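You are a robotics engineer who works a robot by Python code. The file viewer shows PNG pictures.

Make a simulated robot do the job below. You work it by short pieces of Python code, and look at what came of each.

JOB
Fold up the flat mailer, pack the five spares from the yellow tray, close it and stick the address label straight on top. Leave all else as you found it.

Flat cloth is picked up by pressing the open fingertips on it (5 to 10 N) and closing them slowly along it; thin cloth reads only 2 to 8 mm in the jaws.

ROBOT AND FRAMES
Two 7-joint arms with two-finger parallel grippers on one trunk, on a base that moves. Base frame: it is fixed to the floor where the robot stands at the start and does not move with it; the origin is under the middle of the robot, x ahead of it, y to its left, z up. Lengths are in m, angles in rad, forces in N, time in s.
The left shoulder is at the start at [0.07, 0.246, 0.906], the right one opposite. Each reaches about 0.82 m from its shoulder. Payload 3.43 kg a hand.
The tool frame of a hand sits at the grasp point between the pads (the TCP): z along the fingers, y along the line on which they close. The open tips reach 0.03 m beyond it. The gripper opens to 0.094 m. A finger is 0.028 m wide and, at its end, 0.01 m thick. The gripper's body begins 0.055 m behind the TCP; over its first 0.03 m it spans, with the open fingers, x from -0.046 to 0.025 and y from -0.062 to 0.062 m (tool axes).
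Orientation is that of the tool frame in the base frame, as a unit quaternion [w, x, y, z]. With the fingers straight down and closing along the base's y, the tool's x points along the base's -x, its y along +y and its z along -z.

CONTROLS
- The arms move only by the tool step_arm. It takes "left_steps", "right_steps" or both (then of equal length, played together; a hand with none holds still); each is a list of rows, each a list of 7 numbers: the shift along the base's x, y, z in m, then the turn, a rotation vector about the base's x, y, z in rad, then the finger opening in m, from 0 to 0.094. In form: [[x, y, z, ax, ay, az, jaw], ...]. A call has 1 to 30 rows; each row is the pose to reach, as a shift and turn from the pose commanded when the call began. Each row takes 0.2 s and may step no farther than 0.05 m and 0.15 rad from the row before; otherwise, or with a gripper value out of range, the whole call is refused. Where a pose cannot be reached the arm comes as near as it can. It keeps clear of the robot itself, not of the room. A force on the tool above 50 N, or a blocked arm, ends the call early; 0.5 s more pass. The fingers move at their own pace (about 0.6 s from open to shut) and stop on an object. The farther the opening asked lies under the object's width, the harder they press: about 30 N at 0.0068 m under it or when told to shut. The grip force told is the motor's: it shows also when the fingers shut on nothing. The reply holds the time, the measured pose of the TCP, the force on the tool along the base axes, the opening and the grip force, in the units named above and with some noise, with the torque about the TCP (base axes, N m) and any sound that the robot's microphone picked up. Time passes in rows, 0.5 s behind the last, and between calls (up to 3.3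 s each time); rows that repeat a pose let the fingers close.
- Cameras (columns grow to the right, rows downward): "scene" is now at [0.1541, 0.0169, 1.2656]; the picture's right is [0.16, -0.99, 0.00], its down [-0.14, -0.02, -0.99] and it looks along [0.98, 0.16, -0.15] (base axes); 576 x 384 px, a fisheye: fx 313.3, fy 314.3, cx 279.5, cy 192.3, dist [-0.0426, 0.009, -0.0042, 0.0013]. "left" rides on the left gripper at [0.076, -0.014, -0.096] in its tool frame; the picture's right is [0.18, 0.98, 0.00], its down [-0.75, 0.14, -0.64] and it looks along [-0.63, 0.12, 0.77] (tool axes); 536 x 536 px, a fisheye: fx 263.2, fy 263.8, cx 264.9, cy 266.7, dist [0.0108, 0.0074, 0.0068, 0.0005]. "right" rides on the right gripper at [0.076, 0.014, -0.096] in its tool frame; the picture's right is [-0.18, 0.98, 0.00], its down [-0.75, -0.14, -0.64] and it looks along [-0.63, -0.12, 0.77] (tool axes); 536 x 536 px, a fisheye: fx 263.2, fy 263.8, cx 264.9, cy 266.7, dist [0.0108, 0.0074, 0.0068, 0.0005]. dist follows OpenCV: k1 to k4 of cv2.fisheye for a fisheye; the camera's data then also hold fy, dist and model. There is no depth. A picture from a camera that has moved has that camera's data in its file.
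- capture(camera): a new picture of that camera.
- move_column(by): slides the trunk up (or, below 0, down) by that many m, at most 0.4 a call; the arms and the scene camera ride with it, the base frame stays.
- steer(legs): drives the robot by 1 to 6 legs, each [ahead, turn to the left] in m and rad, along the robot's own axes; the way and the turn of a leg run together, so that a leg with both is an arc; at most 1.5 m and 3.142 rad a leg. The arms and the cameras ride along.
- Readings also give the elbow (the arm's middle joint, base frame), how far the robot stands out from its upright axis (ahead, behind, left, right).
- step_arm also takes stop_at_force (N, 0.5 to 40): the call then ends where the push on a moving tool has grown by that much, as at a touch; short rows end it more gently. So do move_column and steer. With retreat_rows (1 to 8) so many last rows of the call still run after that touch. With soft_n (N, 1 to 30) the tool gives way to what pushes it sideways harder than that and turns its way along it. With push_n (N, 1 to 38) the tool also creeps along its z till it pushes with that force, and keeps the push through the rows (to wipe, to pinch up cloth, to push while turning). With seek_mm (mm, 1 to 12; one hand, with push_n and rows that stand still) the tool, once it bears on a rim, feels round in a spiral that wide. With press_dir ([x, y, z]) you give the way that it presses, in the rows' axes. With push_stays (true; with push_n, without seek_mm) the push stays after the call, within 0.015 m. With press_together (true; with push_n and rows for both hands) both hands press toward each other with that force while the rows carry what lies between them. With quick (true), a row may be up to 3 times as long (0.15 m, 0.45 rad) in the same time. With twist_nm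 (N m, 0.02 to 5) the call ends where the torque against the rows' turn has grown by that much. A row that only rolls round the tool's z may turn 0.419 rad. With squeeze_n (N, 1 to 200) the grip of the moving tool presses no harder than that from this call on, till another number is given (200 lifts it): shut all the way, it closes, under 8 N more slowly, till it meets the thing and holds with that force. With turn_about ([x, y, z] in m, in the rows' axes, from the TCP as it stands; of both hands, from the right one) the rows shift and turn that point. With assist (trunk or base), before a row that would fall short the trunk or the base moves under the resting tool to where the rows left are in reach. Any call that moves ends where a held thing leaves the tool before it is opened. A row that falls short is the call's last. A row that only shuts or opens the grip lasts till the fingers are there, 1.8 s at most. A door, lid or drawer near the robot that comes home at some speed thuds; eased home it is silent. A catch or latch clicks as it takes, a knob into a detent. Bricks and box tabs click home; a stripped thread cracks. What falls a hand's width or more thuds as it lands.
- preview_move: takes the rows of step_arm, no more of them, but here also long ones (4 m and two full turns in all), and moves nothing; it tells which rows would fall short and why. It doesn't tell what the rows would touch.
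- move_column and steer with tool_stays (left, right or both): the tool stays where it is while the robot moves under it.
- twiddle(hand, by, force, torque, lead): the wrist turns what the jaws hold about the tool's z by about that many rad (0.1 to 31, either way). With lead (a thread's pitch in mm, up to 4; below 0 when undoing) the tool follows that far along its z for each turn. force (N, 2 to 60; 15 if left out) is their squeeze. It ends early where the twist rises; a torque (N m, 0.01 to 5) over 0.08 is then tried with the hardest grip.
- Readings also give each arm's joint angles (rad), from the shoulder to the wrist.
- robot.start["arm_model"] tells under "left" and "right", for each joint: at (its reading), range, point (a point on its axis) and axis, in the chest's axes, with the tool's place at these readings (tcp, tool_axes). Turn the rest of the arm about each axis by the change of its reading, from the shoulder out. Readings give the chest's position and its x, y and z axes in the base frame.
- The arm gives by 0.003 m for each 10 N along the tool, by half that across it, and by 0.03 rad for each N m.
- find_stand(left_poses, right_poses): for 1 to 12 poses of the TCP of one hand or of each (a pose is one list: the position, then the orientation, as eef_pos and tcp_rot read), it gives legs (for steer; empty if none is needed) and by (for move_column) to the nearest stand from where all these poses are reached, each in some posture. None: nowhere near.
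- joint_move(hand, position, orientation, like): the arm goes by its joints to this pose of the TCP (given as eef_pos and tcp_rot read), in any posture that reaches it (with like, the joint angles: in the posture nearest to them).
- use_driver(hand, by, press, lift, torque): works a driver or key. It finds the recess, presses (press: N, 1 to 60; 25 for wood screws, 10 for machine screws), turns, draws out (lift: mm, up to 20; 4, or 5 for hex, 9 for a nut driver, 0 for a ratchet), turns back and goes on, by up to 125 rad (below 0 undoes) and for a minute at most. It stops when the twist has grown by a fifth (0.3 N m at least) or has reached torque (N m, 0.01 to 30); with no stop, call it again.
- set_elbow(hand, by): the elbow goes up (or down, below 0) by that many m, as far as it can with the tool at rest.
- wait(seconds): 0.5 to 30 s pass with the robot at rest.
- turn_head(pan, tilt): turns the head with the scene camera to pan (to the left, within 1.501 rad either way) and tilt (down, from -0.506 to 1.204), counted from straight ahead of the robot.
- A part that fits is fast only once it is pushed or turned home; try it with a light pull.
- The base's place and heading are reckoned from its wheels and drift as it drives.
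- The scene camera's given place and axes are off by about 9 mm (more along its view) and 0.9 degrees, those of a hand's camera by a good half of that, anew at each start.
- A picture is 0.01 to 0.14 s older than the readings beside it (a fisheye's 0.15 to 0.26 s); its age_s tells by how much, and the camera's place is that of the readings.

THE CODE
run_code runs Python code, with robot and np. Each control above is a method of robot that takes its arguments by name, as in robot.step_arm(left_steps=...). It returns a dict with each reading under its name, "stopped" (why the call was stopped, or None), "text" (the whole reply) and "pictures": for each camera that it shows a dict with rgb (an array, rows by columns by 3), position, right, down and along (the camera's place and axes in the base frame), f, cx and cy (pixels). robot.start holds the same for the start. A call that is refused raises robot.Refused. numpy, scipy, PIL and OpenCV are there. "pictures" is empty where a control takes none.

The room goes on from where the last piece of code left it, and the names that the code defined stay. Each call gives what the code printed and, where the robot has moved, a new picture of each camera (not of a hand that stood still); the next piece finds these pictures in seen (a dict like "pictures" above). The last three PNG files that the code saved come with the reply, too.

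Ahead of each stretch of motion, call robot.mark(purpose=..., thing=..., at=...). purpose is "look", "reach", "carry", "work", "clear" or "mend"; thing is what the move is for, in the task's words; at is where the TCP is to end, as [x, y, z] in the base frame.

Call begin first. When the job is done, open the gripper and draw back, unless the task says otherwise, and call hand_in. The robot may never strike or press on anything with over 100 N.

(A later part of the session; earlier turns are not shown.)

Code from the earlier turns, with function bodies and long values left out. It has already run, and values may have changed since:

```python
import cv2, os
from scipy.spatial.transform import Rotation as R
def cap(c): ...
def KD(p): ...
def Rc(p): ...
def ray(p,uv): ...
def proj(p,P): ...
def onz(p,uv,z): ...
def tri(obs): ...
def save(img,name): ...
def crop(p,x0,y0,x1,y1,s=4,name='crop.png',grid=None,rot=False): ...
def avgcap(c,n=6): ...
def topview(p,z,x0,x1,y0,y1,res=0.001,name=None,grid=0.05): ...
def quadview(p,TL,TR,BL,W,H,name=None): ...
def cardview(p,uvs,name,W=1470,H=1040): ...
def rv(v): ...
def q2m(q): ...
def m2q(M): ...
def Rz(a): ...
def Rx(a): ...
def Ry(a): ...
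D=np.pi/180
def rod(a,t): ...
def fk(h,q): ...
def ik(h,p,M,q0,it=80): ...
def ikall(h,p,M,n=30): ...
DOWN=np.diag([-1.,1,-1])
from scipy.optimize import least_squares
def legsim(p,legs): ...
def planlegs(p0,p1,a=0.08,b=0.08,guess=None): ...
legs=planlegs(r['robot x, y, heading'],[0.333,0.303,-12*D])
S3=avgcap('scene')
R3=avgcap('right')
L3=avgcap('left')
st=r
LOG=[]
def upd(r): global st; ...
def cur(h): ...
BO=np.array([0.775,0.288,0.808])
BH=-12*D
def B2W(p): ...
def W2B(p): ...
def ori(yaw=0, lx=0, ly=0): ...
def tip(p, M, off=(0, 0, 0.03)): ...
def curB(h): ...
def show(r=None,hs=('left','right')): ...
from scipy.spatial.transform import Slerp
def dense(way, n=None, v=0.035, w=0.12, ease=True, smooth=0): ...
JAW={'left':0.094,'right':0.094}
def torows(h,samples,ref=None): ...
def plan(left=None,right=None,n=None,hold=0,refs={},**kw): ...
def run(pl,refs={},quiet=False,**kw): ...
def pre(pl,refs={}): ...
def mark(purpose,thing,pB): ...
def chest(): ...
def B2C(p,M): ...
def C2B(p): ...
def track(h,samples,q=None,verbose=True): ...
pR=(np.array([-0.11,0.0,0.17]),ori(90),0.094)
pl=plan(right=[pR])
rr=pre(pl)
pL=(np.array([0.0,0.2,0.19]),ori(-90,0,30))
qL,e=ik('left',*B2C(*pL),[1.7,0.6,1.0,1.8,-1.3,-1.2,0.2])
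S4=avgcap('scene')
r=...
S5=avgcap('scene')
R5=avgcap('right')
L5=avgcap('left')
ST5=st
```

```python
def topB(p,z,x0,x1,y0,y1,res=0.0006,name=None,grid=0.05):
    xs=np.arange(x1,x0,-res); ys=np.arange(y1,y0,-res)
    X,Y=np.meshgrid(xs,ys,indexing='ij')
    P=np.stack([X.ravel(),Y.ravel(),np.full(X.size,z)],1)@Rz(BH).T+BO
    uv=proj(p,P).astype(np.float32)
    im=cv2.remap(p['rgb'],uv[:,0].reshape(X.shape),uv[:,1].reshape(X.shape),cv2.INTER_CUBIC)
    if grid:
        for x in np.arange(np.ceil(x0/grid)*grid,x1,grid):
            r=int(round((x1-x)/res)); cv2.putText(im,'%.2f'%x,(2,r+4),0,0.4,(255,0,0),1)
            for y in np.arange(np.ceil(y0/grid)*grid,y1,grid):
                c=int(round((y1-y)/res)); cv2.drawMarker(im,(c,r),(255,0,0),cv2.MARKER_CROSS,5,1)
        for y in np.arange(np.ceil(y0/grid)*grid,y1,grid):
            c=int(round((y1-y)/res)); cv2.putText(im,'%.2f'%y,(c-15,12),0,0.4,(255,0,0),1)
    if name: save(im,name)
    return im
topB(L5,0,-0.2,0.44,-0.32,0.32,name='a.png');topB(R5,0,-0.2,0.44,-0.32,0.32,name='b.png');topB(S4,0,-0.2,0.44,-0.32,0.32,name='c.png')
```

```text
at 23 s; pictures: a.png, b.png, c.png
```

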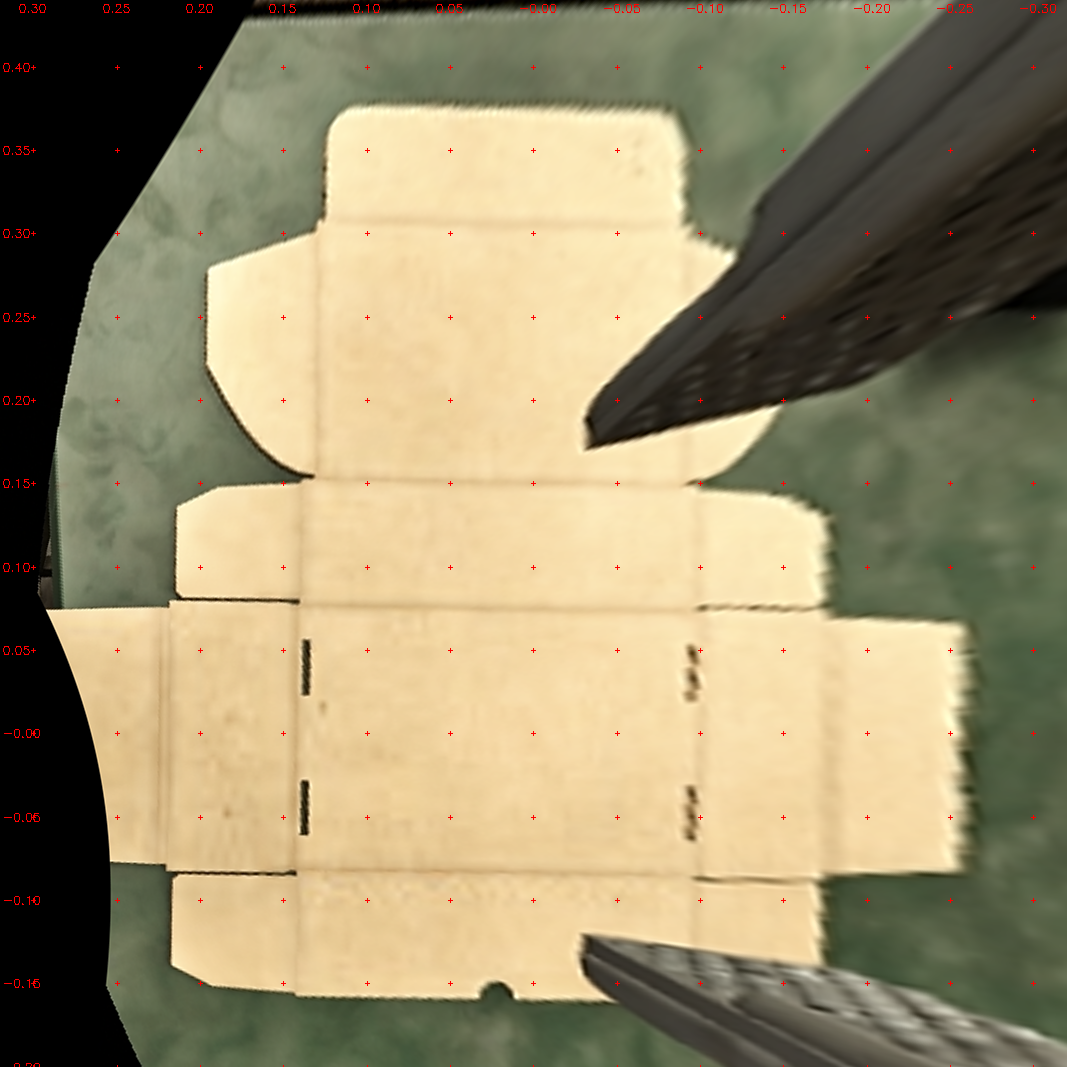

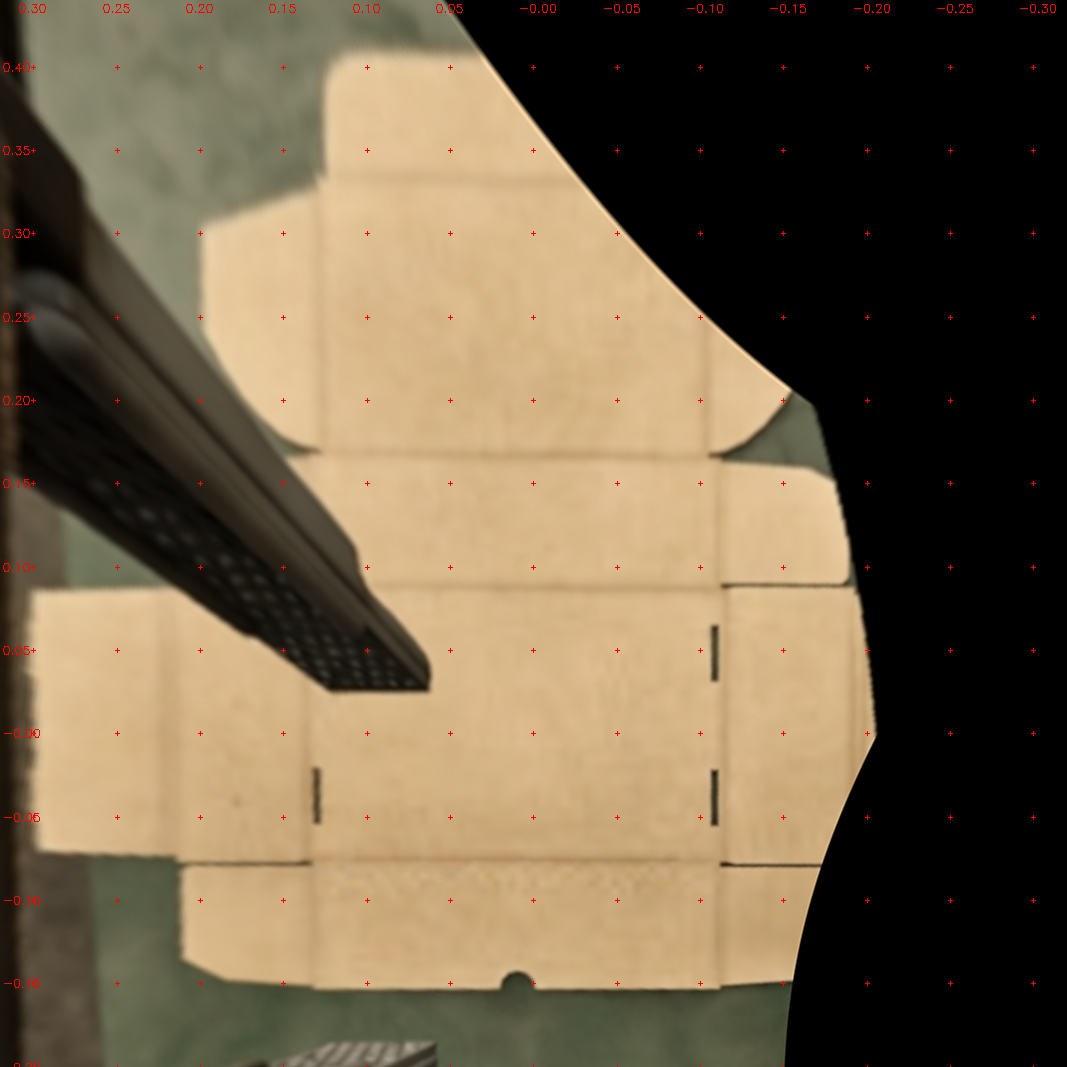

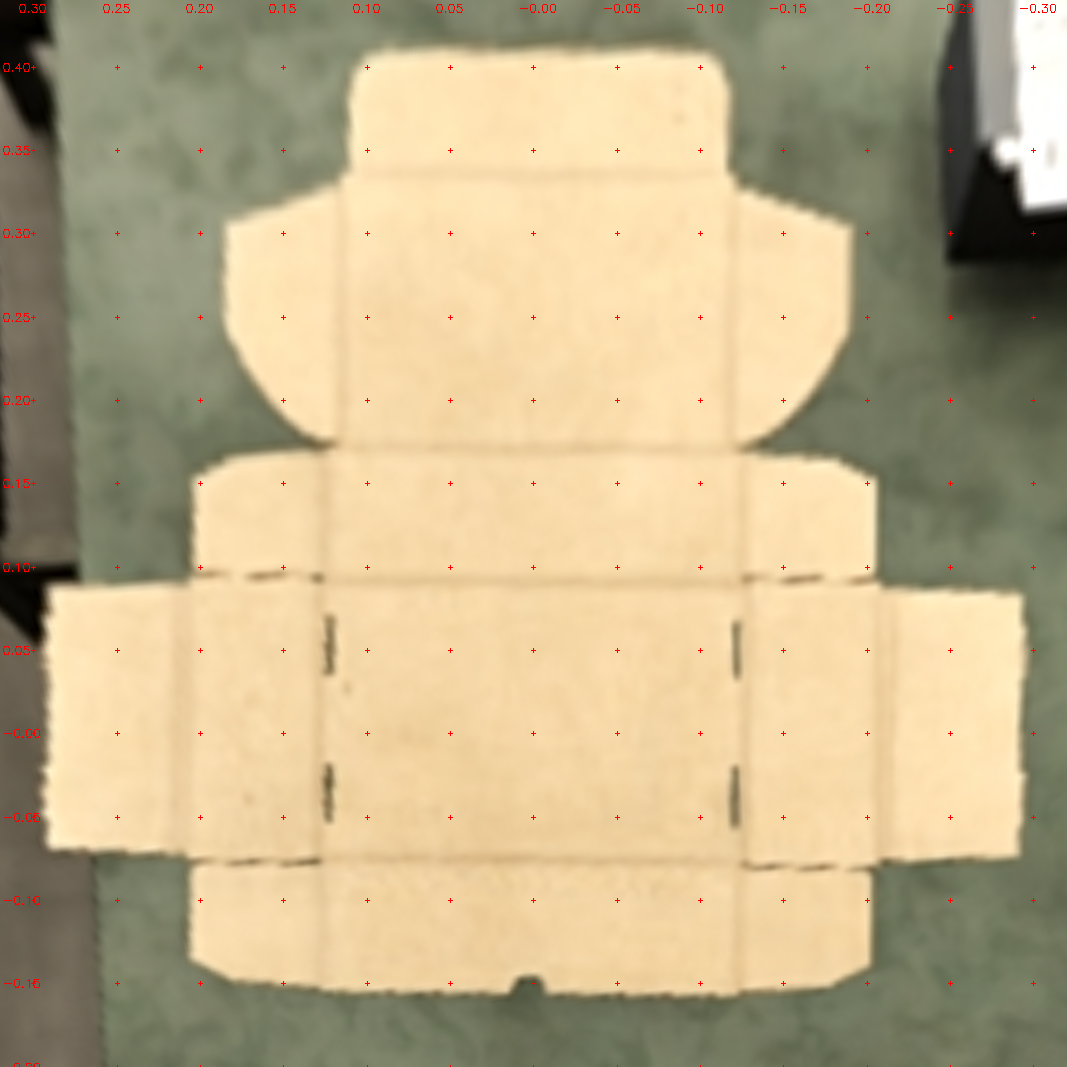

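```python
CAL={c:np.zeros(6) for c in ('scene','left','right')}
def fix(p,c,d=None):
    d=CAL[c] if d is None else d
    raw=p.get('raw',p); A=R.from_matrix(Rc(raw)).as_matrix(); A2=A@rv(d[:3]); q=dict(p); q['raw']=raw
    q['position']=raw['position']+A@d[3:]; q['right'],q['down'],q['along']=A2.T; return q
names='a b Hf Hb be ye ys1 ys2 yi xi sy s0 s1 yl xl xf yd yf'.split()
sh0=dict(a=.081,b=.124,Hf=.078,Hb=.078,be=.121,ye=.199,ys1=.202,ys2=.209,yi=.287,xi=.078,sy=.118,s0=.026,s1=.060,yl=.115,xl=.321,xf=.396,yd=.185,yf=.111)
def segs(s):
    g=type('g',(),s); S=[]
    def add(k,x0,y0,x1,y1,sym=True,n=6):
        S.append((k,(x0,y0),(x1,y1),n))
        if sym: S.append((k,(x1,-y1),(x0,-y0),n))
    add('l',-g.a,-.1,-g.a,.1,False,10); add('l',g.a,-.1,g.a,.1,False,10); add('l',g.a+g.Hb,-.1,g.a+g.Hb,.1,False,10); add('l',g.xl,-.1,g.xl,.1,False,8)
    add('l',-.015,g.b,.015,g.b,True,3); add('l',.1,g.be,.14,g.be,True,3); add('l',-.1,g.be,-.14,g.be,True,3); add('l',.18,g.yl,.3,g.yl)
    add('l',.033,g.sy,.053,g.sy,True,4); add('l',-.033,g.sy,-.053,g.sy,True,4)
    for sg in (1,-1):
        add('s',sg*g.s0,g.sy-1e-4,sg*g.s0,g.sy+1e-4,True,1); add('s',sg*g.s1,g.sy-1e-4,sg*g.s1,g.sy+1e-4,True,1)
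    add('e',-g.a-g.Hf,.02,-g.a-g.Hf,.11); add('e',-.135,g.ye,-.095,g.ye,True,4); add('e',.095,g.ye,.135,g.ye,True,4)
    add('e',-g.xi,.22,-g.xi,.275,True,4); add('e',g.xi,.22,g.xi,.275,True,4); add('e',-.015,g.yi,.015,g.yi,True,3)
    add('e',.24,g.yd,.285,g.yd,True,4); add('e',.335,g.yf,.37,g.yf,True,3); add('e',g.xf,0.,g.xf,.08,True,4)
    P=[];N=[];K=[]
    for k,p0,p1,n in S:
        p0=np.array(p0);p1=np.array(p1);t=(p1-p0)/np.linalg.norm(p1-p0)
        for u in (np.arange(n)+.5)/n: P.append(p0+u*(p1-p0)); N.append([-t[1],t[0]]); K.append(k)
    return np.array(P),np.array(N),K
def b2w(P,pose): 
    P=np.atleast_2d(P); 
    if P.shape[1]==2: P=np.c_[P,np.zeros(len(P))]
    return P@Rz(pose[3]).T+pose[:3]
def tv(p,c,r): return proj(p,B2W([0.44-r*.0006,0.32-c*.0006,0]))[0]
man=[]
mp=dict(LF=(.043,.118),LN=(-.043,.118),RF=(.043,-.118),RN=(-.043,-.118),N=(-.159,0),DL=(.294,.185),DR=(.294,-.185),EB=(.142,.199),EF=(-.142,.199),ILF=(.078,.287),ILN=(-.078,.287),IRF=(.078,-.287),IRN=(-.078,-.287))
for p,c,d in ((L5,'left',dict(LF=(306,667),LN=(304,808),RF=(692,672),RN=(691,813),N=(497,998),DL=(208,269),EB=(177,508),EF=(172,965),IRF=(965,623),IRN=(960,872))),
  (R5,'right',dict(LN=(316,796),RF=(714,653),RN=(714,798),N=(518,989),DL=(202,226),EF=(182,960),ILF=(33,591),ILN=(37,850))),
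  (S4,'scene',dict(LF=(329,646),LN=(328,793),RF=(736,650),RN=(735,797),N=(528,994),DL=(226,223),DR=(852,227),EB=(193,479),EF=(191,960),ILF=(48,587),ILN=(48,848),IRF=(1024,594),IRN=(1019,855)))):
    for k,v in d.items(): man.append((p,c,mp[k],tv(p,*v)))
PRI={'scene':np.r_[[.009]*3,.005,.005,.008],'left':np.r_[[.006]*3,.003,.003,.004],'right':np.r_[[.006]*3,.003,.003,.004]}
cs=['scene','left','right']
def f0(x):
    e=[(proj(fix(p,c,x[4+6*cs.index(c):10+6*cs.index(c)]),b2w(np.array(m)*x[22],x[:4]))[0]-uv) for p,c,m,uv in man]
    return np.r_[np.ravel(e),x[4:22]/np.concatenate([PRI[c] for c in cs])]
s=least_squares(f0,np.r_[BO,BH,np.zeros(18),1.0]); x0=s.x
print(x0[:4],x0[4:22].reshape(3,6),x0[22],np.std(s.fun[:-18]))
from scipy.ndimage import map_coordinates, gaussian_filter1d
def measure(p,pose,s,rng=3.0):
    P,N,K=segs(s); im=p['rgb'].astype(float); g=im[...,0]*.7+im[...,1]*.3
    uv=proj(p,b2w(P,pose)); ut=proj(p,b2w(P+1e-3*np.c_[N[:,1],-N[:,0]],pose))-uv; un=proj(p,b2w(P+1e-3*N,pose))-uv; out=[]
    for i,k in enumerate(K):
        t=ut[i]/np.linalg.norm(ut[i]); n=np.array([-t[1],t[0]])
        if k=='s': n=un[i]/np.linalg.norm(un[i])
        if not(8<uv[i,0]<g.shape[1]-8 and 8<uv[i,1]<g.shape[0]-8): continue
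        o=np.arange(-rng-2,rng+2.01,.25); tt=[0] if k=='s' else [-1.5,-.75,0,.75,1.5]
        pr=np.mean([map_coordinates(g,(uv[i]+o[:,None]*n+a*t).T[::-1],order=3,prefilter=False) for a in tt],0)
        if pr.max()<150: continue
        if k=='l':
            if min(pr[0],pr[-1])<140: continue
            d=gaussian_filter1d(pr,3,order=2)*16; thr=0.5
        else: d=np.abs(gaussian_filter1d(pr,2,order=1))*4; thr=12 if k=='e' else 8
        d[:8]=0; d[-8:]=0; j=d.argmax()
        if d[j]<thr or j in (8,len(d)-9): continue
        dj=.5*(d[j-1]-d[j+1])/(d[j-1]-2*d[j]+d[j+1])
        out.append((i,uv[i]+(o[j]+dj*.25)*n,n,1.0 if k=='l' else .6))
    return out
views=[(L5,'left'),(R5,'right'),(S4,'scene'),(L3,'left'),(R3,'right'),(S3,'scene')]
x=np.r_[x0[:22],[sh0[n]*x0[22] for n in names]]
for it,rng in enumerate((4,4,3,2,2,1.5)):
    s_=dict(zip(names,x[22:]))
    ms=[measure(fix(p,c,x[4+6*cs.index(c):10+6*cs.index(c)]),x[:4],s_,rng) for p,c in views]
    def f1(x,parts=False):
        P,_,_=segs(dict(zip(names,x[22:]))); W=b2w(P,x[:4]); e=[]
        for (p,c),m in zip(views,ms):
            uv=proj(fix(p,c,x[4+6*cs.index(c):10+6*cs.index(c)]),W[[a[0] for a in m]])
            e.append(((uv-np.array([a[1] for a in m]))*np.array([a[2] for a in m])).sum(1)*np.array([a[3] for a in m]))
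        if parts: return e
        return np.r_[np.concatenate(e),x[4:22]/np.concatenate([PRI[c] for c in cs])*.8,(x[22:]-np.array([sh0[n] for n in names]))/.02]
    x=least_squares(f1,x,loss='soft_l1',f_scale=.4,x_scale=.01,max_nfev=25).x
    print(it,[(len(e),round(float(np.median(np.abs(e))),2)) for e in f1(x,True)],x[:4])
print(x[4:22].reshape(3,6)); print({n:round(v,4) for n,v in zip(names,x[22:])})
XC=x.copy()
```

```text
[ 0.7805  0.2957  0.7997 -0.217 ] [[-0.0026 -0.0072  0.0002 -0.0027  0.0041  0.0069]
 [ 0.0006  0.0105  0.004   0.003   0.0041 -0.0024]
 [ 0.0055  0.0012  0.0063  0.0022 -0.0029  0.0014]] 1.018340749684003 0.570506127912348
0 [(146, 0.11), (115, 0.13), (164, 0.07), (149, 0.17), (141, 0.11), (143, 0.08)] [ 0.7768  0.2974  0.7995 -0.2195]
1 [(146, 0.12), (116, 0.15), (164, 0.07), (160, 0.16), (150, 0.12), (142, 0.09)] [ 0.7768  0.2974  0.7996 -0.2195]
2 [(146, 0.12), (115, 0.14), (164, 0.07), (160, 0.16), (150, 0.12), (142, 0.09)] [ 0.7768  0.2974  0.7996 -0.2195]
3 [(146, 0.12), (114, 0.14), (164, 0.07), (160, 0.16), (151, 0.11), (142, 0.09)] [ 0.7768  0.2974  0.7996 -0.2195]
4 [(146, 0.12), (114, 0.14), (164, 0.07), (160, 0.16), (151, 0.11), (142, 0.09)] [ 0.7768  0.2974  0.7996 -0.2195]
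5 [(146, 0.12), (114, 0.14), (164, 0.07), (160, 0.16), (151, 0.11), (142, 0.09)] [ 0.7768  0.2974  0.7996 -0.2195]
[[-0.0094 -0.0085  0.003  -0.0035  0.0041  0.0163]
 [-0.0026  0.0023 -0.      0.0022 -0.0006  0.0016]
 [ 0.0097  0.0066  0.0154  0.0031 -0.0021  0.003 ]]
{'a': np.float64(0.0817), 'b': np.float64(0.1262), 'Hf': np.float64(0.0785), 'Hb': np.float64(0.0782), 'be': np.float64(0.1229), 'ye': np.float64(0.2016), 'ys1': np.float64(0.202), 'ys2': np.float64(0.209), 'yi': np.float64(0.2873), 'xi': np.float64(0.0785), 'sy': np.float64(0.1201), 's0': np.float64(0.0265), 's1': np.float64(0.0605), 'yl': np.float64(0.1149), 'xl': np.float64(0.3201), 'xf': np.float64(0.3924), 'yd': np.float64(0.1841), 'yf': np.float64(0.1113)}
at 23 s; pictures: none, as the robot has not moved
```

```python
for i,c in enumerate(cs): CAL[c]=XC[4+6*i:10+6*i].copy()
SH=dict(zip(names,XC[22:])); BO=np.array([XC[0],XC[1],XC[2]-0.0015]); BH=XC[3]
def shot(c,n=3): return fix(avgcap(c,n),c)
def fingerlines(p,M,gap):
    L=[]
    for s in (1,-1):
        y0=s*gap/2;y1=s*(gap/2+.01)
        c=[(-.014,y0,.03),(.014,y0,.03),(.014,y1,.03),(-.014,y1,.03)]
        for i in range(4): L.append((p+M@np.array(c[i]),p+M@np.array(c[(i+1)%4])))
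        for q in c: L.append((p+M@np.array(q),p+M@(np.array(q)-[0,0,.03])))
    return L
def over(p,lines,box=None,s=2,name='a.png',col=(255,0,0),grid=20,B=False):
    h,w=p['rgb'].shape[:2]; x0,y0,x1,y1=box or (0,0,w,h)
    c=crop(p,x0,y0,x1,y1,s,None,grid).copy()
    for l in lines:
        a,b=np.array(l[0],float),np.array(l[1],float)
        if B: a,b=B2W(a),B2W(b)
        uv=(proj(p,a+np.linspace(0,1,12)[:,None]*(b-a))-[x0,y0]+.5)*s-.5
        cv2.polylines(c,[np.round(uv*16).astype(np.int32)],False,l[2] if len(l)>2 else col,1,cv2.LINE_AA,4)
    if name: save(c,name)
    return c
fl={h:fingerlines(*cur(h),.094) for h in ('left','right')}
a=over(fix(L5,'left'),fl['left'],(120,160,420,330),4,None); b=over(fix(R5,'right'),fl['right'],(120,160,420,330),4,None)
save(np.vstack([a,b]),'a.png')
over(fix(S5,'scene'),fl['left']+fl['right'],(90,90,330,290),5,'b.png')
topB(fix(R5,'right'),0.0015,-0.2,0.2,-0.22,0.32,0.0004,name='c.png')
show()
```

```text
t 23.2 stopped: None
left tcp [-0.0022  0.1905  0.1989] tip [-0.0021  0.1754  0.173 ] z [ 0.006 -0.504 -0.864] y [1.    0.007 0.003] F [0.1 0.  0.4] M [ 0.   -0.01 -0.02] gap 0.0941 0.0
    q [1.97, 1.4, 1.019, 1.986, -0.71, -1.347, -0.768] elb [-0.298  0.435  0.419]
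right tcp [-0.1089 -0.0102  0.1784] tip [-0.1089 -0.0103  0.1484] z [ 0.    -0.003 -1.   ] y [-1.    -0.011 -0.   ] F [-0.5 -0.2  0. ] M [ 0.01 -0.02  0.01] gap 0.094 0.0
    q [1.806, 0.08, 1.297, 1.876, -0.976, -1.504, 0.602] elb [-0.08  -0.328  0.467]
  >> right joints allow a turn about the tool's z of: [2.967, -4.189]
at 23 s; pictures: a.png, b.png, c.png
```

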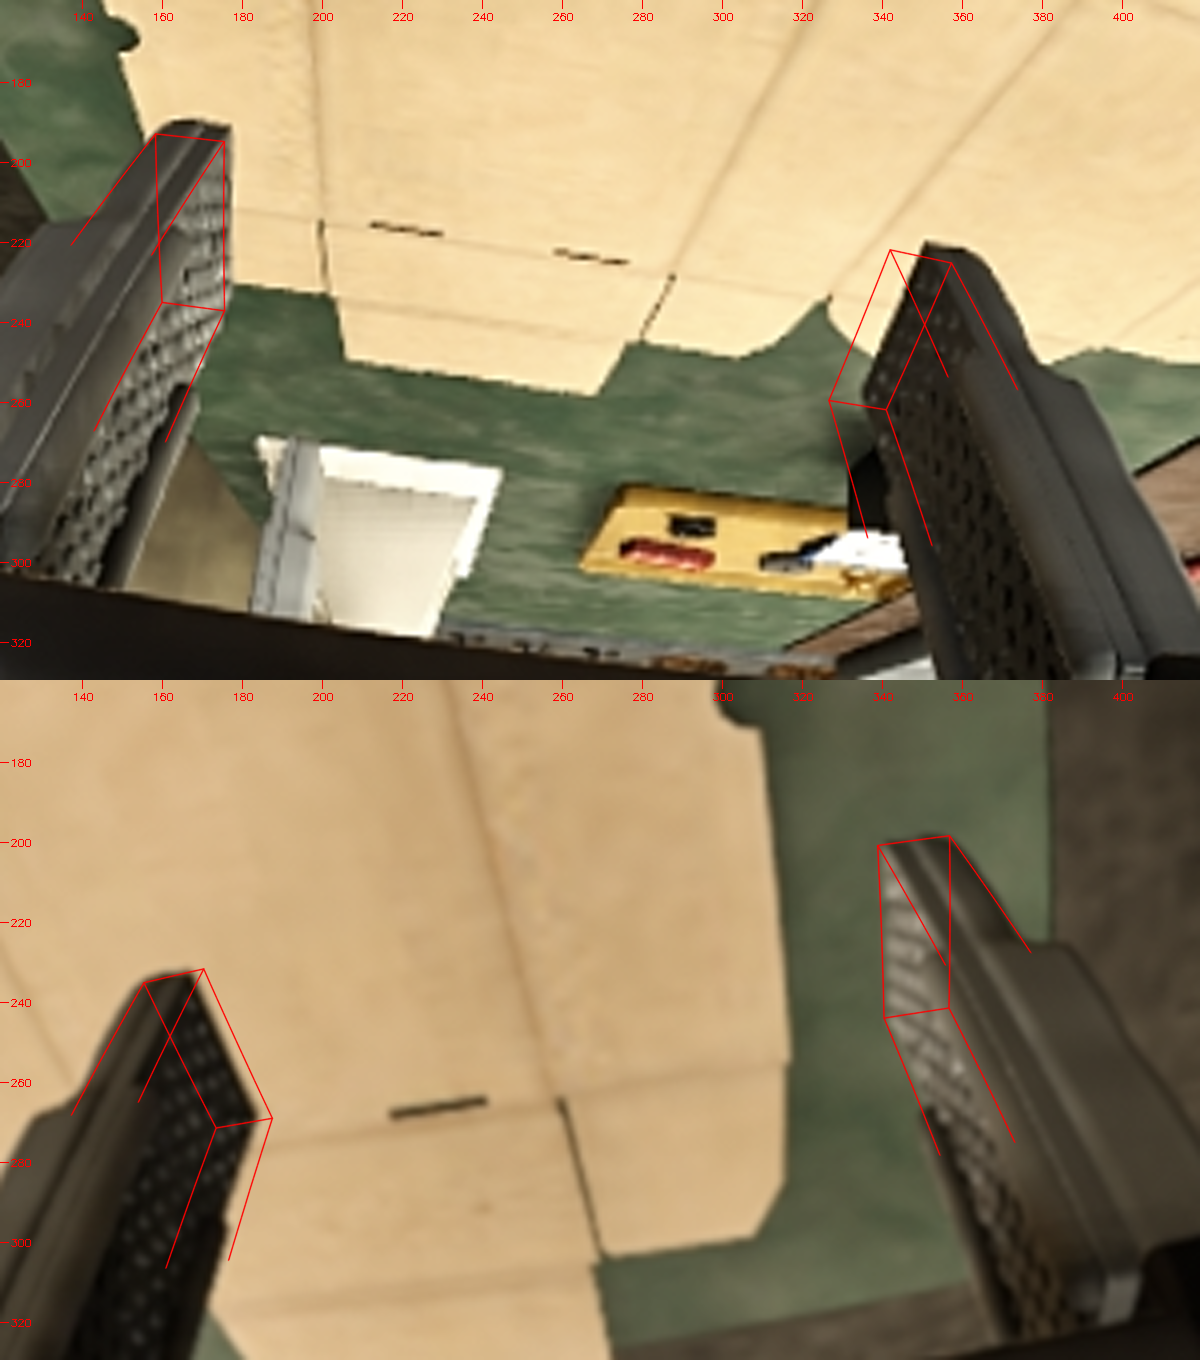

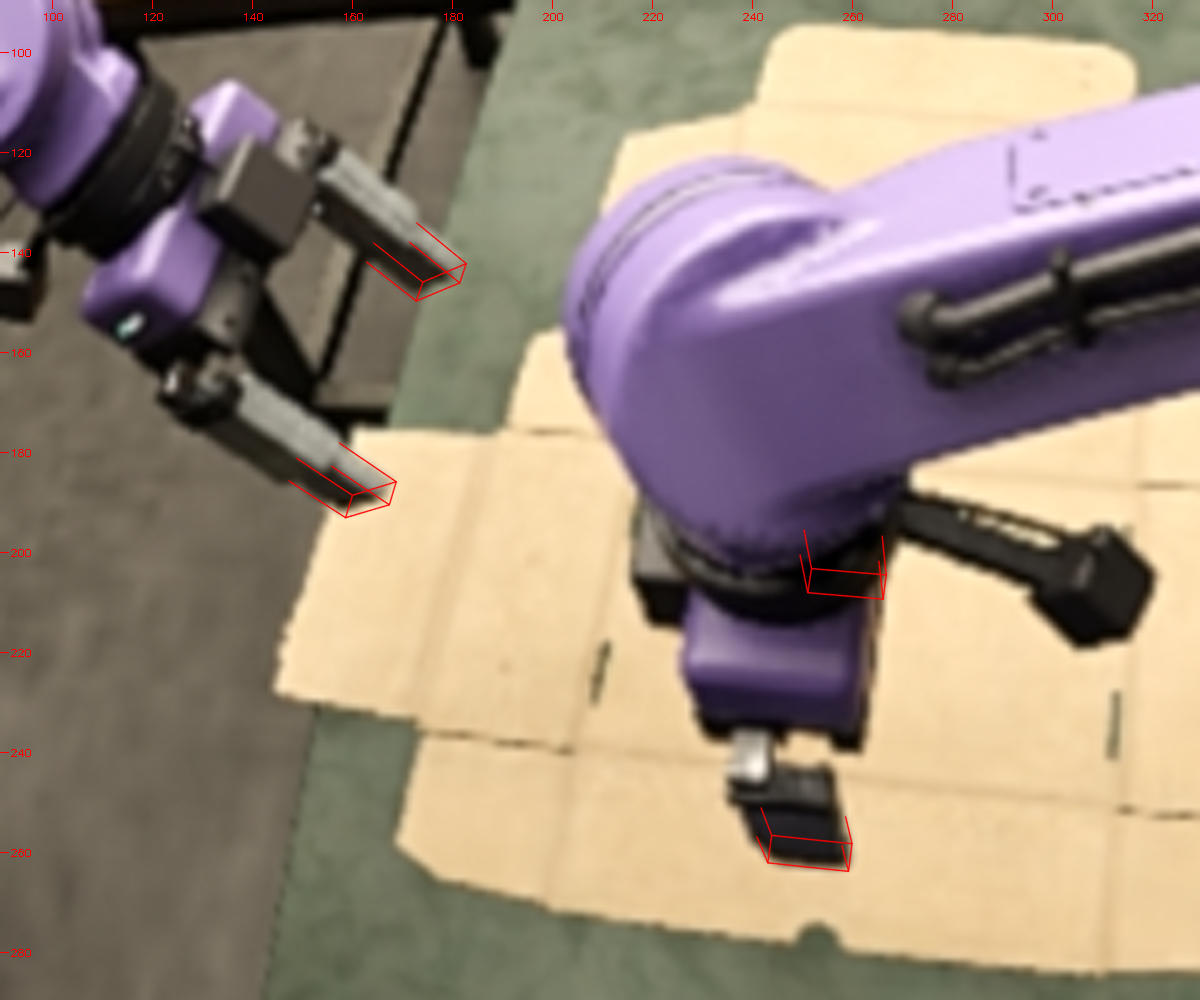

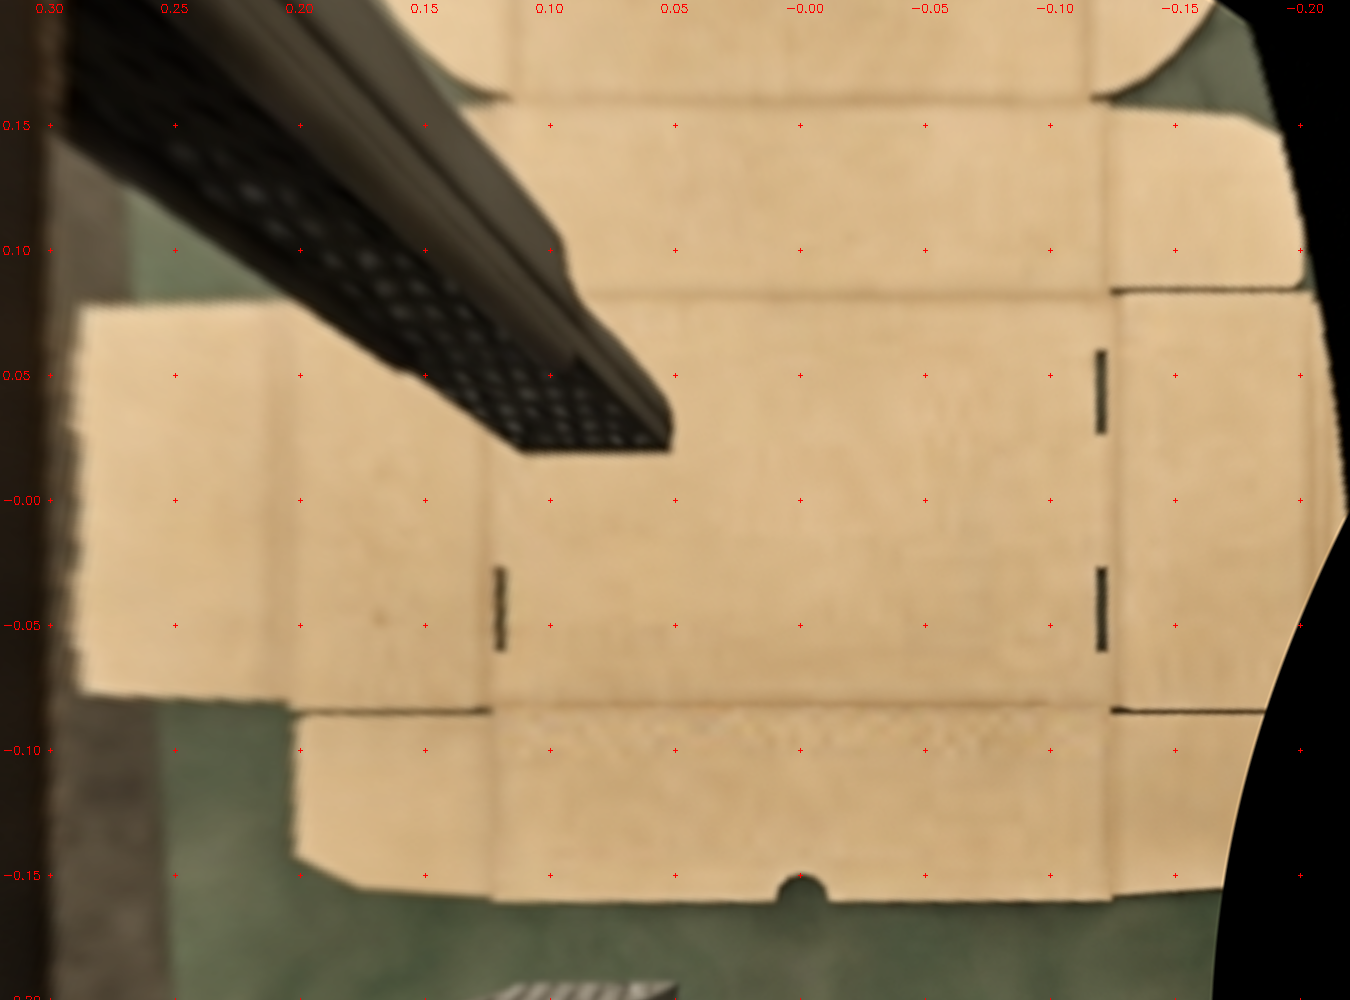

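```python
ML=ori(-90,0,30); MR=ori(90,-3,0)
hL=tip([0.025,0.08,0.010],ML,(0.014,0,0.03)); hR=tip([-0.165,-0.03,0.008],MR,(0,0.047,0.03))
mark("reach","base panel and front wall of the mailer",hR[0])
pl=plan(left=[(*hL,0.06)],right=[(*hR,0.094)])
run(pl)
R6=shot('right'); L6=shot('left'); S6=shot('scene'); ST6=st
mark("work","mailer base, hold it down",hL[0]-[0,0,0.009])
run(plan(left=[(hL[0]-[0,0,0.018],ML,0.06)],n=9,ease=False),stop_at_force=4)
p,M=curB('left'); print('corner',p+M@[0.014,0,0.03])
```

```text
t 25.1 stopped: None
left tcp [0.0257 0.0834 0.043 ] tip [0.0257 0.0686 0.0169] z [-0.    -0.495 -0.869] y [ 1.     0.001 -0.001] F [-0.1 -0.3 -1. ] M [ 0.    0.   -0.01] gap 0.0603 0.2
    q [1.559, 0.929, 1.007, 1.765, -0.958, -0.782, -0.866] elb [-0.182  0.374  0.391]
right tcp [-0.1201 -0.0308  0.0405] tip [-0.1185 -0.0308  0.0105] z [ 0.051  0.003 -0.999] y [-0.999  0.    -0.051] F [-0.2  0.5  0.3] M [-0.02 -0.01 -0.01] gap 0.094 0.1
    q [1.569, 0.038, 1.058, 1.843, -1.422, -1.285, 0.667] elb [-0.073 -0.321  0.391]
  >> left joints allow a turn about the tool's z of: [2.269, -5.411] | right joints allow a turn about the tool's z of: [2.443, -3.665]
t 26.8 stopped: stopped in row 6 (left hand): the force on the tool changed by as much as was asked; the commanded pose now lies on the row's line, as far along as the tool got
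left tcp [0.0246 0.0839 0.0395] tip [0.0247 0.069  0.0134] z [ 0.002 -0.497 -0.868] y [1.    0.003 0.   ] F [0.2 0.  0.8] M [-0.01 -0.03  0.  ] gap 0.0603 0.0
    q [1.548, 0.922, 1.004, 1.756, -0.962, -0.768, -0.88] elb [-0.18   0.372  0.388]
  >> left joints allow a turn about the tool's z of: [2.269, -5.411] | stopped in row 6 (left hand): the force on the tool changed by as much as was asked; the commanded pose now lies on the row's line, as far along as the tool got
corner [0.0246 0.0812 0.0065]
at 27 s; pictures: scene, right, left
```

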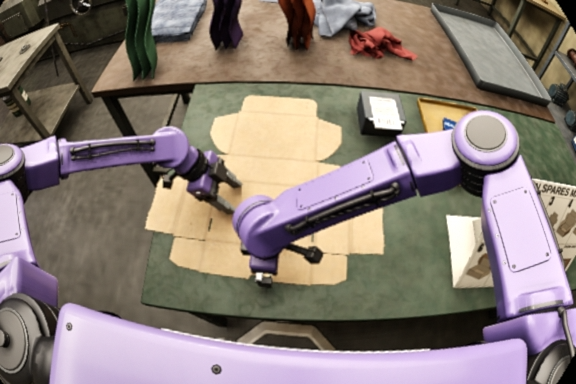

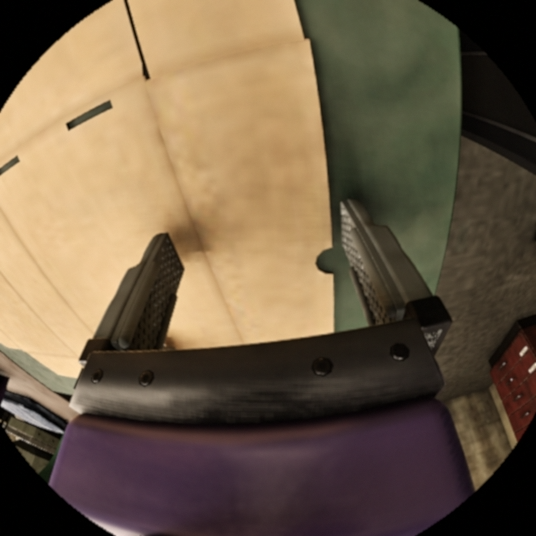

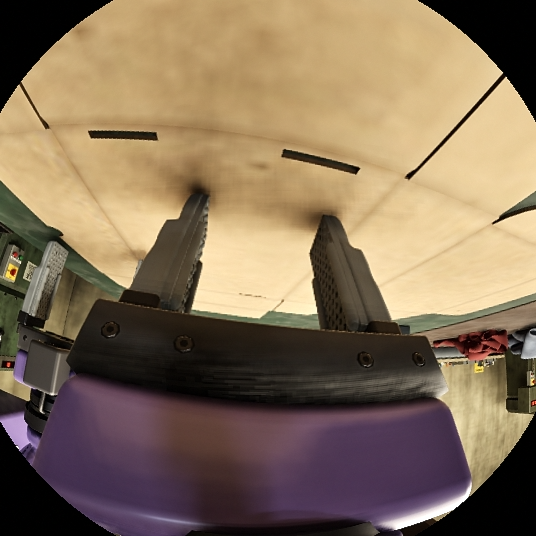

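```python
def push(h,n,dirB=(0,0,-1),rows=6,**kw):
    r=upd(robot.step_arm(**{h+'_steps':[[0,0,0,0,0,0,JAW[h]]]*rows},push_n=n,press_dir=[float(v) for v in Rz(BH)@np.array(dirB,float)],**kw)); show(r,(h,)); return r
push('left',15,push_stays=True)
L7=shot('left'); R7=shot('right'); ST7=st
p,M=curB('left'); print('corner',p+M@[0.014,0,0.03])
def tp(S,h): return np.array(S[h+'_eef_pos']),q2m(S[h+'_tcp_rot'])
# pad tip corners: (side y, side x) -> pixel
FT={'left':[(-1,1,(177,191.3)),(1,1,(350.5,220)),(1,-1,(335.3,258))],'right':[(-1,1,(167.5,233)),(-1,-1,(183.3,268.5)),(1,1,(341.3,200.5))]}
views=[(L5,'left'),(R5,'right'),(S4,'scene'),(L3,'left'),(R3,'right'),(S3,'scene'),(R6,'right'),(L6,'left')]
x=np.r_[XC,0.047,0.03,0.014]; NS=len(names)
for it,rng in enumerate((5,4,3,2)):
    s_=dict(zip(names,x[22:22+NS]))
    ms=[measure(fix(p,c,x[4+6*cs.index(c):10+6*cs.index(c)]),x[:4],s_,rng*(2 if i>5 and it<2 else 1)) for i,(p,c) in enumerate(views)]
    def f1(x,parts=False):
        P,_,_=segs(dict(zip(names,x[22:22+NS]))); W=b2w(P,x[:4]); e=[]
        for (p,c),m in zip(views,ms):
            uv=proj(fix(p,c,x[4+6*cs.index(c):10+6*cs.index(c)]),W[[a[0] for a in m]])
            e.append(((uv-np.array([a[1] for a in m]))*np.array([a[2] for a in m])).sum(1)*np.array([a[3] for a in m]))
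        for c,p in (('left',L5),('right',R5)):
            P0,M0=tp(ST5,c); pp=fix(p,c,x[4+6*cs.index(c):10+6*cs.index(c)])
            e.append(np.ravel([proj(pp,P0+M0@np.array([sx*x[-1],sy*x[-3],x[-2]]))[0]-uv for sy,sx,uv in FT[c]])*2)
        if parts: return e
        return np.r_[np.concatenate(e),x[4:22]/np.concatenate([PRI[c] for c in cs])*.8,(x[22:22+NS]-np.array([sh0[n] for n in names]))/.02,(x[-3:]-[.047,.03,.014])/.0005]
    x=least_squares(f1,x,loss='soft_l1',f_scale=.5,x_scale=.01,max_nfev=25).x
    print(it,[(len(e),round(float(np.median(np.abs(e))),2)) for e in f1(x,True)],x[:4])
print(x[4:22].reshape(3,6),x[-3:]); print({n:round(float(v),4) for n,v in zip(names,x[22:])}); print(f1(x,True)[-2:])
XC2=x.copy()
```

```text
t 28.1 stopped: None
left tcp [0.0246 0.084  0.0392] tip [0.0247 0.0691 0.0132] z [ 0.003 -0.498 -0.867] y [1.    0.003 0.002] F [-2.6  1.2 13.9] M [ 0.01  0.13 -0.02] gap 0.0603 0.0
    q [1.543, 0.92, 1.005, 1.747, -0.953, -0.768, -0.89] elb [-0.178  0.372  0.387]
  >> left joints allow a turn about the tool's z of: [2.269, -5.411]
corner [0.0247 0.0812 0.0062]
0 [(145, 0.22), (116, 0.26), (164, 0.07), (162, 0.23), (149, 0.13), (142, 0.1), (56, 0.79), (87, 0.35), (6, 3.63), (6, 0.45)] [ 0.7754  0.2965  0.8008 -0.2206]
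1 [(146, 0.22), (116, 0.27), (164, 0.07), (160, 0.24), (150, 0.13), (142, 0.1), (57, 0.82), (90, 0.37), (6, 4.07), (6, 0.45)] [ 0.7754  0.2965  0.8008 -0.2209]
2 [(146, 0.23), (115, 0.29), (164, 0.07), (160, 0.24), (150, 0.11), (142, 0.11), (52, 0.85), (90, 0.39), (6, 2.4), (6, 0.61)] [ 0.7754  0.2967  0.8008 -0.2198]
3 [(146, 0.24), (115, 0.33), (164, 0.07), (160, 0.25), (151, 0.11), (142, 0.1), (48, 0.72), (79, 0.3), (6, 2.21), (6, 0.31)] [ 0.7756  0.2971  0.8013 -0.2191]
[[-0.0085 -0.0088  0.0029 -0.0029  0.0051  0.0159]
 [-0.0003  0.0042  0.0001  0.0003  0.0009  0.0031]
 [ 0.0096  0.0064  0.0136  0.0037 -0.0017  0.0015]] [0.0493 0.0302 0.0139]
{'a': 0.0815, 'b': 0.1257, 'Hf': 0.0784, 'Hb': 0.0783, 'be': 0.1227, 'ye': 0.2011, 'ys1': 0.202, 'ys2': 0.209, 'yi': 0.2865, 'xi': 0.0781, 'sy': 0.1199, 's0': 0.0265, 's1': 0.0602, 'yl': 0.1145, 'xl': 0.3197, 'xf': 0.3917, 'yd': 0.1838, 'yf': 0.111}
[array([-6.3129,  0.6659, -3.2256,  1.1929, -4.249 ,  0.1768]), array([-0.4399, -1.8833,  1.861 ,  0.0269,  0.1841, -0.1308])]
at 28 s; pictures: scene
```

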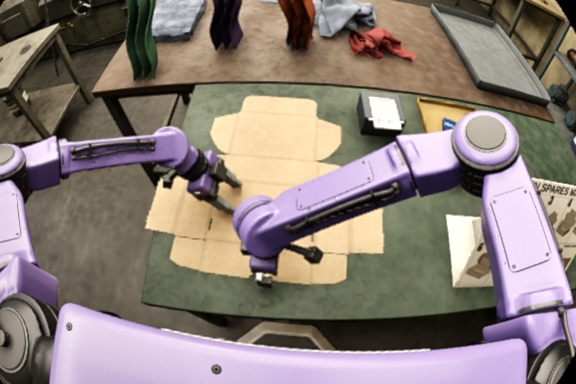

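```python
XC=XC2[:22+NS].copy()
for i,c in enumerate(cs): CAL[c]=XC[4+6*i:10+6*i].copy()
def pad(h,sy=1,gap=None):
    p,M=curB(h); return p+M@np.array([0,sy*(st[h+'_finger_gap'] if gap is None else gap)/2,0.03])
def rel(h,d,n,jaw=None,**kw):
    p,M=curB(h); return run(plan(**{h:[(p+np.array(d,float),M,JAW[h] if jaw is None else jaw)]},n=n,ease=False),**kw)
mark("reach","edge of the front wall",tip([-0.16,-0.03,0.002],MR,(0,0.047,0.03))[0])
rel('right',[0,0,-0.012],8,stop_at_force=3); print(pad('right'))
R8=shot('right'); ST8=st
crop(R8,280,140,420,300,6,'a.png',grid=10)
```

```text
t 29.9 stopped: stopped in row 6 (right hand): the force on the tool changed by as much as was asked; the commanded pose now lies on the row's line, as far along as the tool got
right tcp [-0.1197 -0.0307  0.0351] tip [-0.1181 -0.0305  0.0051] z [ 0.052  0.004 -0.999] y [-0.999  0.    -0.052] F [-0.4  0.   0.3] M [-0.05 -0.01 -0.02] gap 0.094 0.0
    q [1.559, 0.033, 1.047, 1.833, -1.433, -1.272, 0.663] elb [-0.077 -0.322  0.391]
  >> right joints allow a turn about the tool's z of: [2.443, -3.665] | stopped in row 6 (right hand): the force on the tool changed by as much as was asked; the commanded pose now lies on the row's line, as far along as the tool got
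[-0.1651 -0.0305  0.0027]
at 30 s; pictures: scene, right, a.png
```

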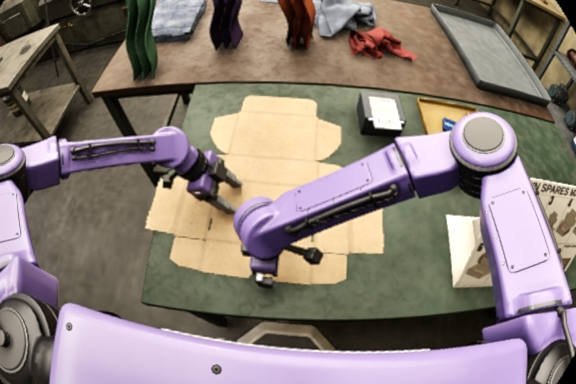

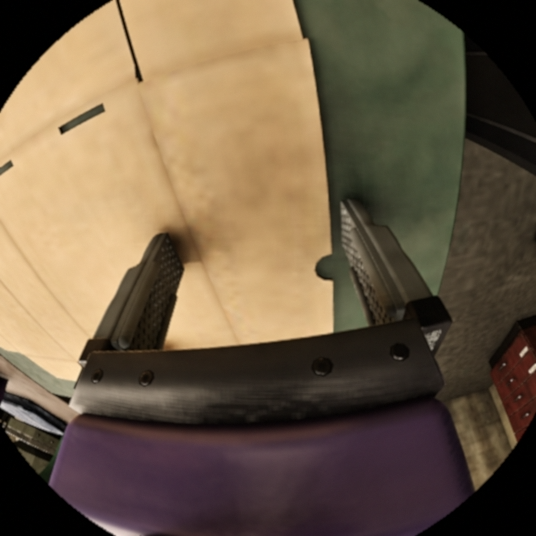

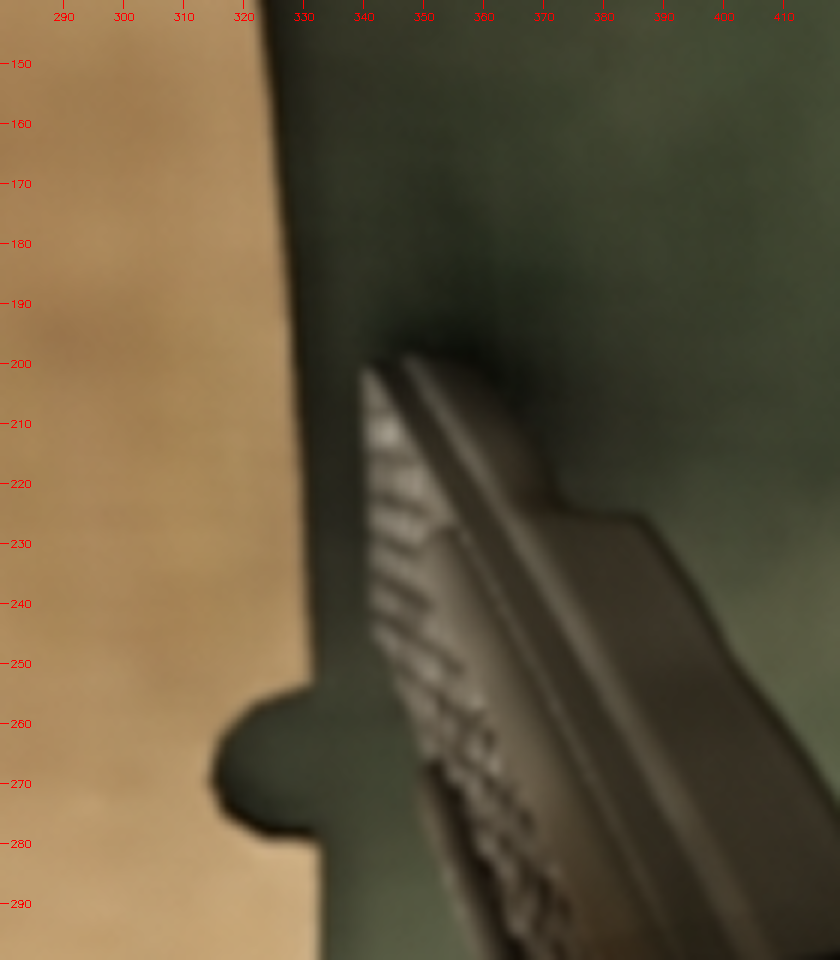

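```python
BO[2]+=0.0025
rel('right',[0.012,0,0.0],8,stop_at_force=3); print(pad('right'))
R9=shot('right'); crop(R9,280,140,420,300,6,'a.png',grid=10)
```

```text
t 31.9 stopped: stopped in row 7 (right hand): the force on the tool changed by as much as was asked; the commanded pose now lies on the row's line, as far along as the tool got
right tcp [-0.1136 -0.0306  0.0326] tip [-0.112  -0.0305  0.0026] z [ 0.052  0.004 -0.999] y [-0.999  0.    -0.052] F [ 0.2 -0.6  0.1] M [0.01 0.   0.  ] gap 0.094 0.1
    q [1.562, 0.033, 1.045, 1.817, -1.424, -1.267, 0.641] elb [-0.077 -0.322  0.388]
  >> right joints allow a turn about the tool's z of: [2.443, -3.665] | stopped in row 7 (right hand): the force on the tool changed by as much as was asked; the commanded pose now lies on the row's line, as far along as the tool got
[-0.1589 -0.0305  0.0002]
at 32 s; pictures: scene, right, a.png
```

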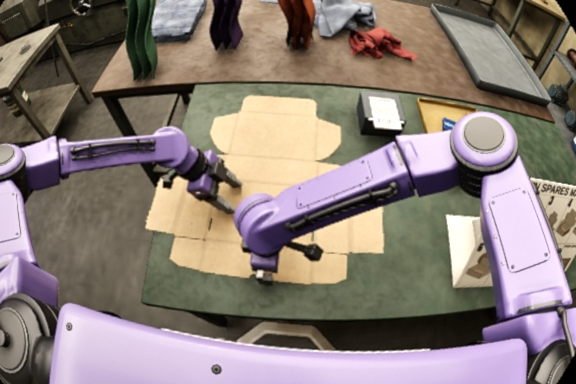

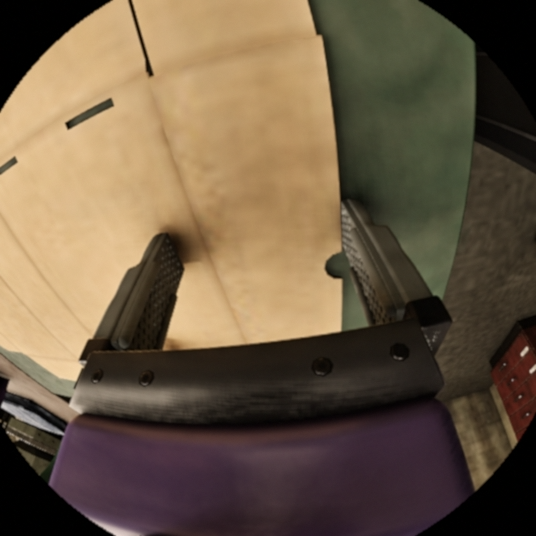

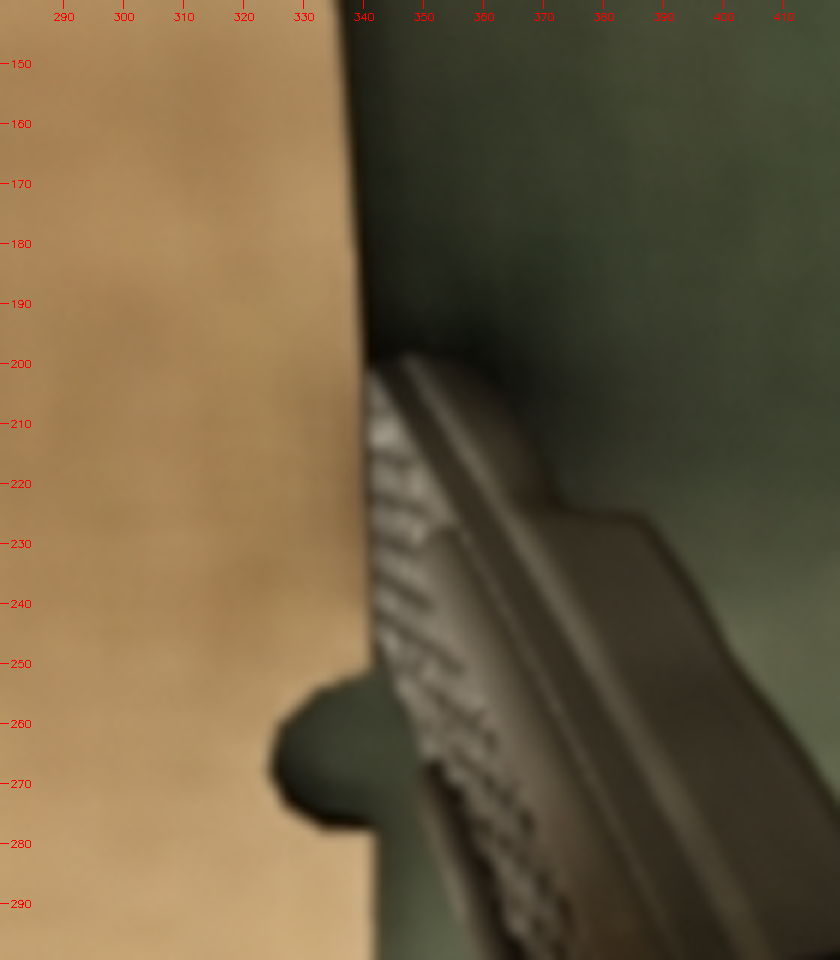

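```python
p0,M0=curB('right'); Lw=0.0784
rows=[(p0,M0,0.094)]*3+[(p0+[Lw*(1-np.cos(f)),0,Lw*np.sin(f)],M0,0.094) for f in np.array([1,3,6,9,12,15,18,21,24,25])*D]
mark("work","front wall of the mailer",rows[-1][0])
def dW(d): return [float(v) for v in Rz(BH)@np.array(d,float)]
run({'right':rows},push_n=4,press_dir=dW([1,0,0])); print(pad('right')); show(hs=('left',))
L10=shot('left')
save(L10['rgb'],'a.png')
```

```text
t 34.9 stopped: None
right tcp [-0.0985 -0.0305  0.0662] tip [-0.097  -0.0304  0.0362] z [ 0.052  0.004 -0.999] y [-0.999  0.    -0.052] F [-0.3  0.5  0.8] M [-0.02 -0.01 -0.02] gap 0.094 0.0
    q [1.641, 0.061, 1.086, 1.831, -1.325, -1.292, 0.592] elb [-0.071 -0.328  0.411]
  >> right joints allow a turn about the tool's z of: [2.618, -3.665]
[-0.1439 -0.0304  0.0338]
t 34.9 stopped: None
left tcp [0.0248 0.084  0.0367] tip [0.0249 0.069  0.0107] z [ 0.003 -0.5   -0.866] y [1.    0.003 0.002] F [ 1.3  1.  16.7] M [-0.01  0.15  0.08] gap 0.0603 0.2
    q [1.545, 0.92, 1.004, 1.749, -0.955, -0.763, -0.887] elb [-0.178  0.372  0.384]
  >> right joints allow a turn about the tool's z of: [2.618, -3.665]
at 35 s; pictures: scene, right, a.png
```

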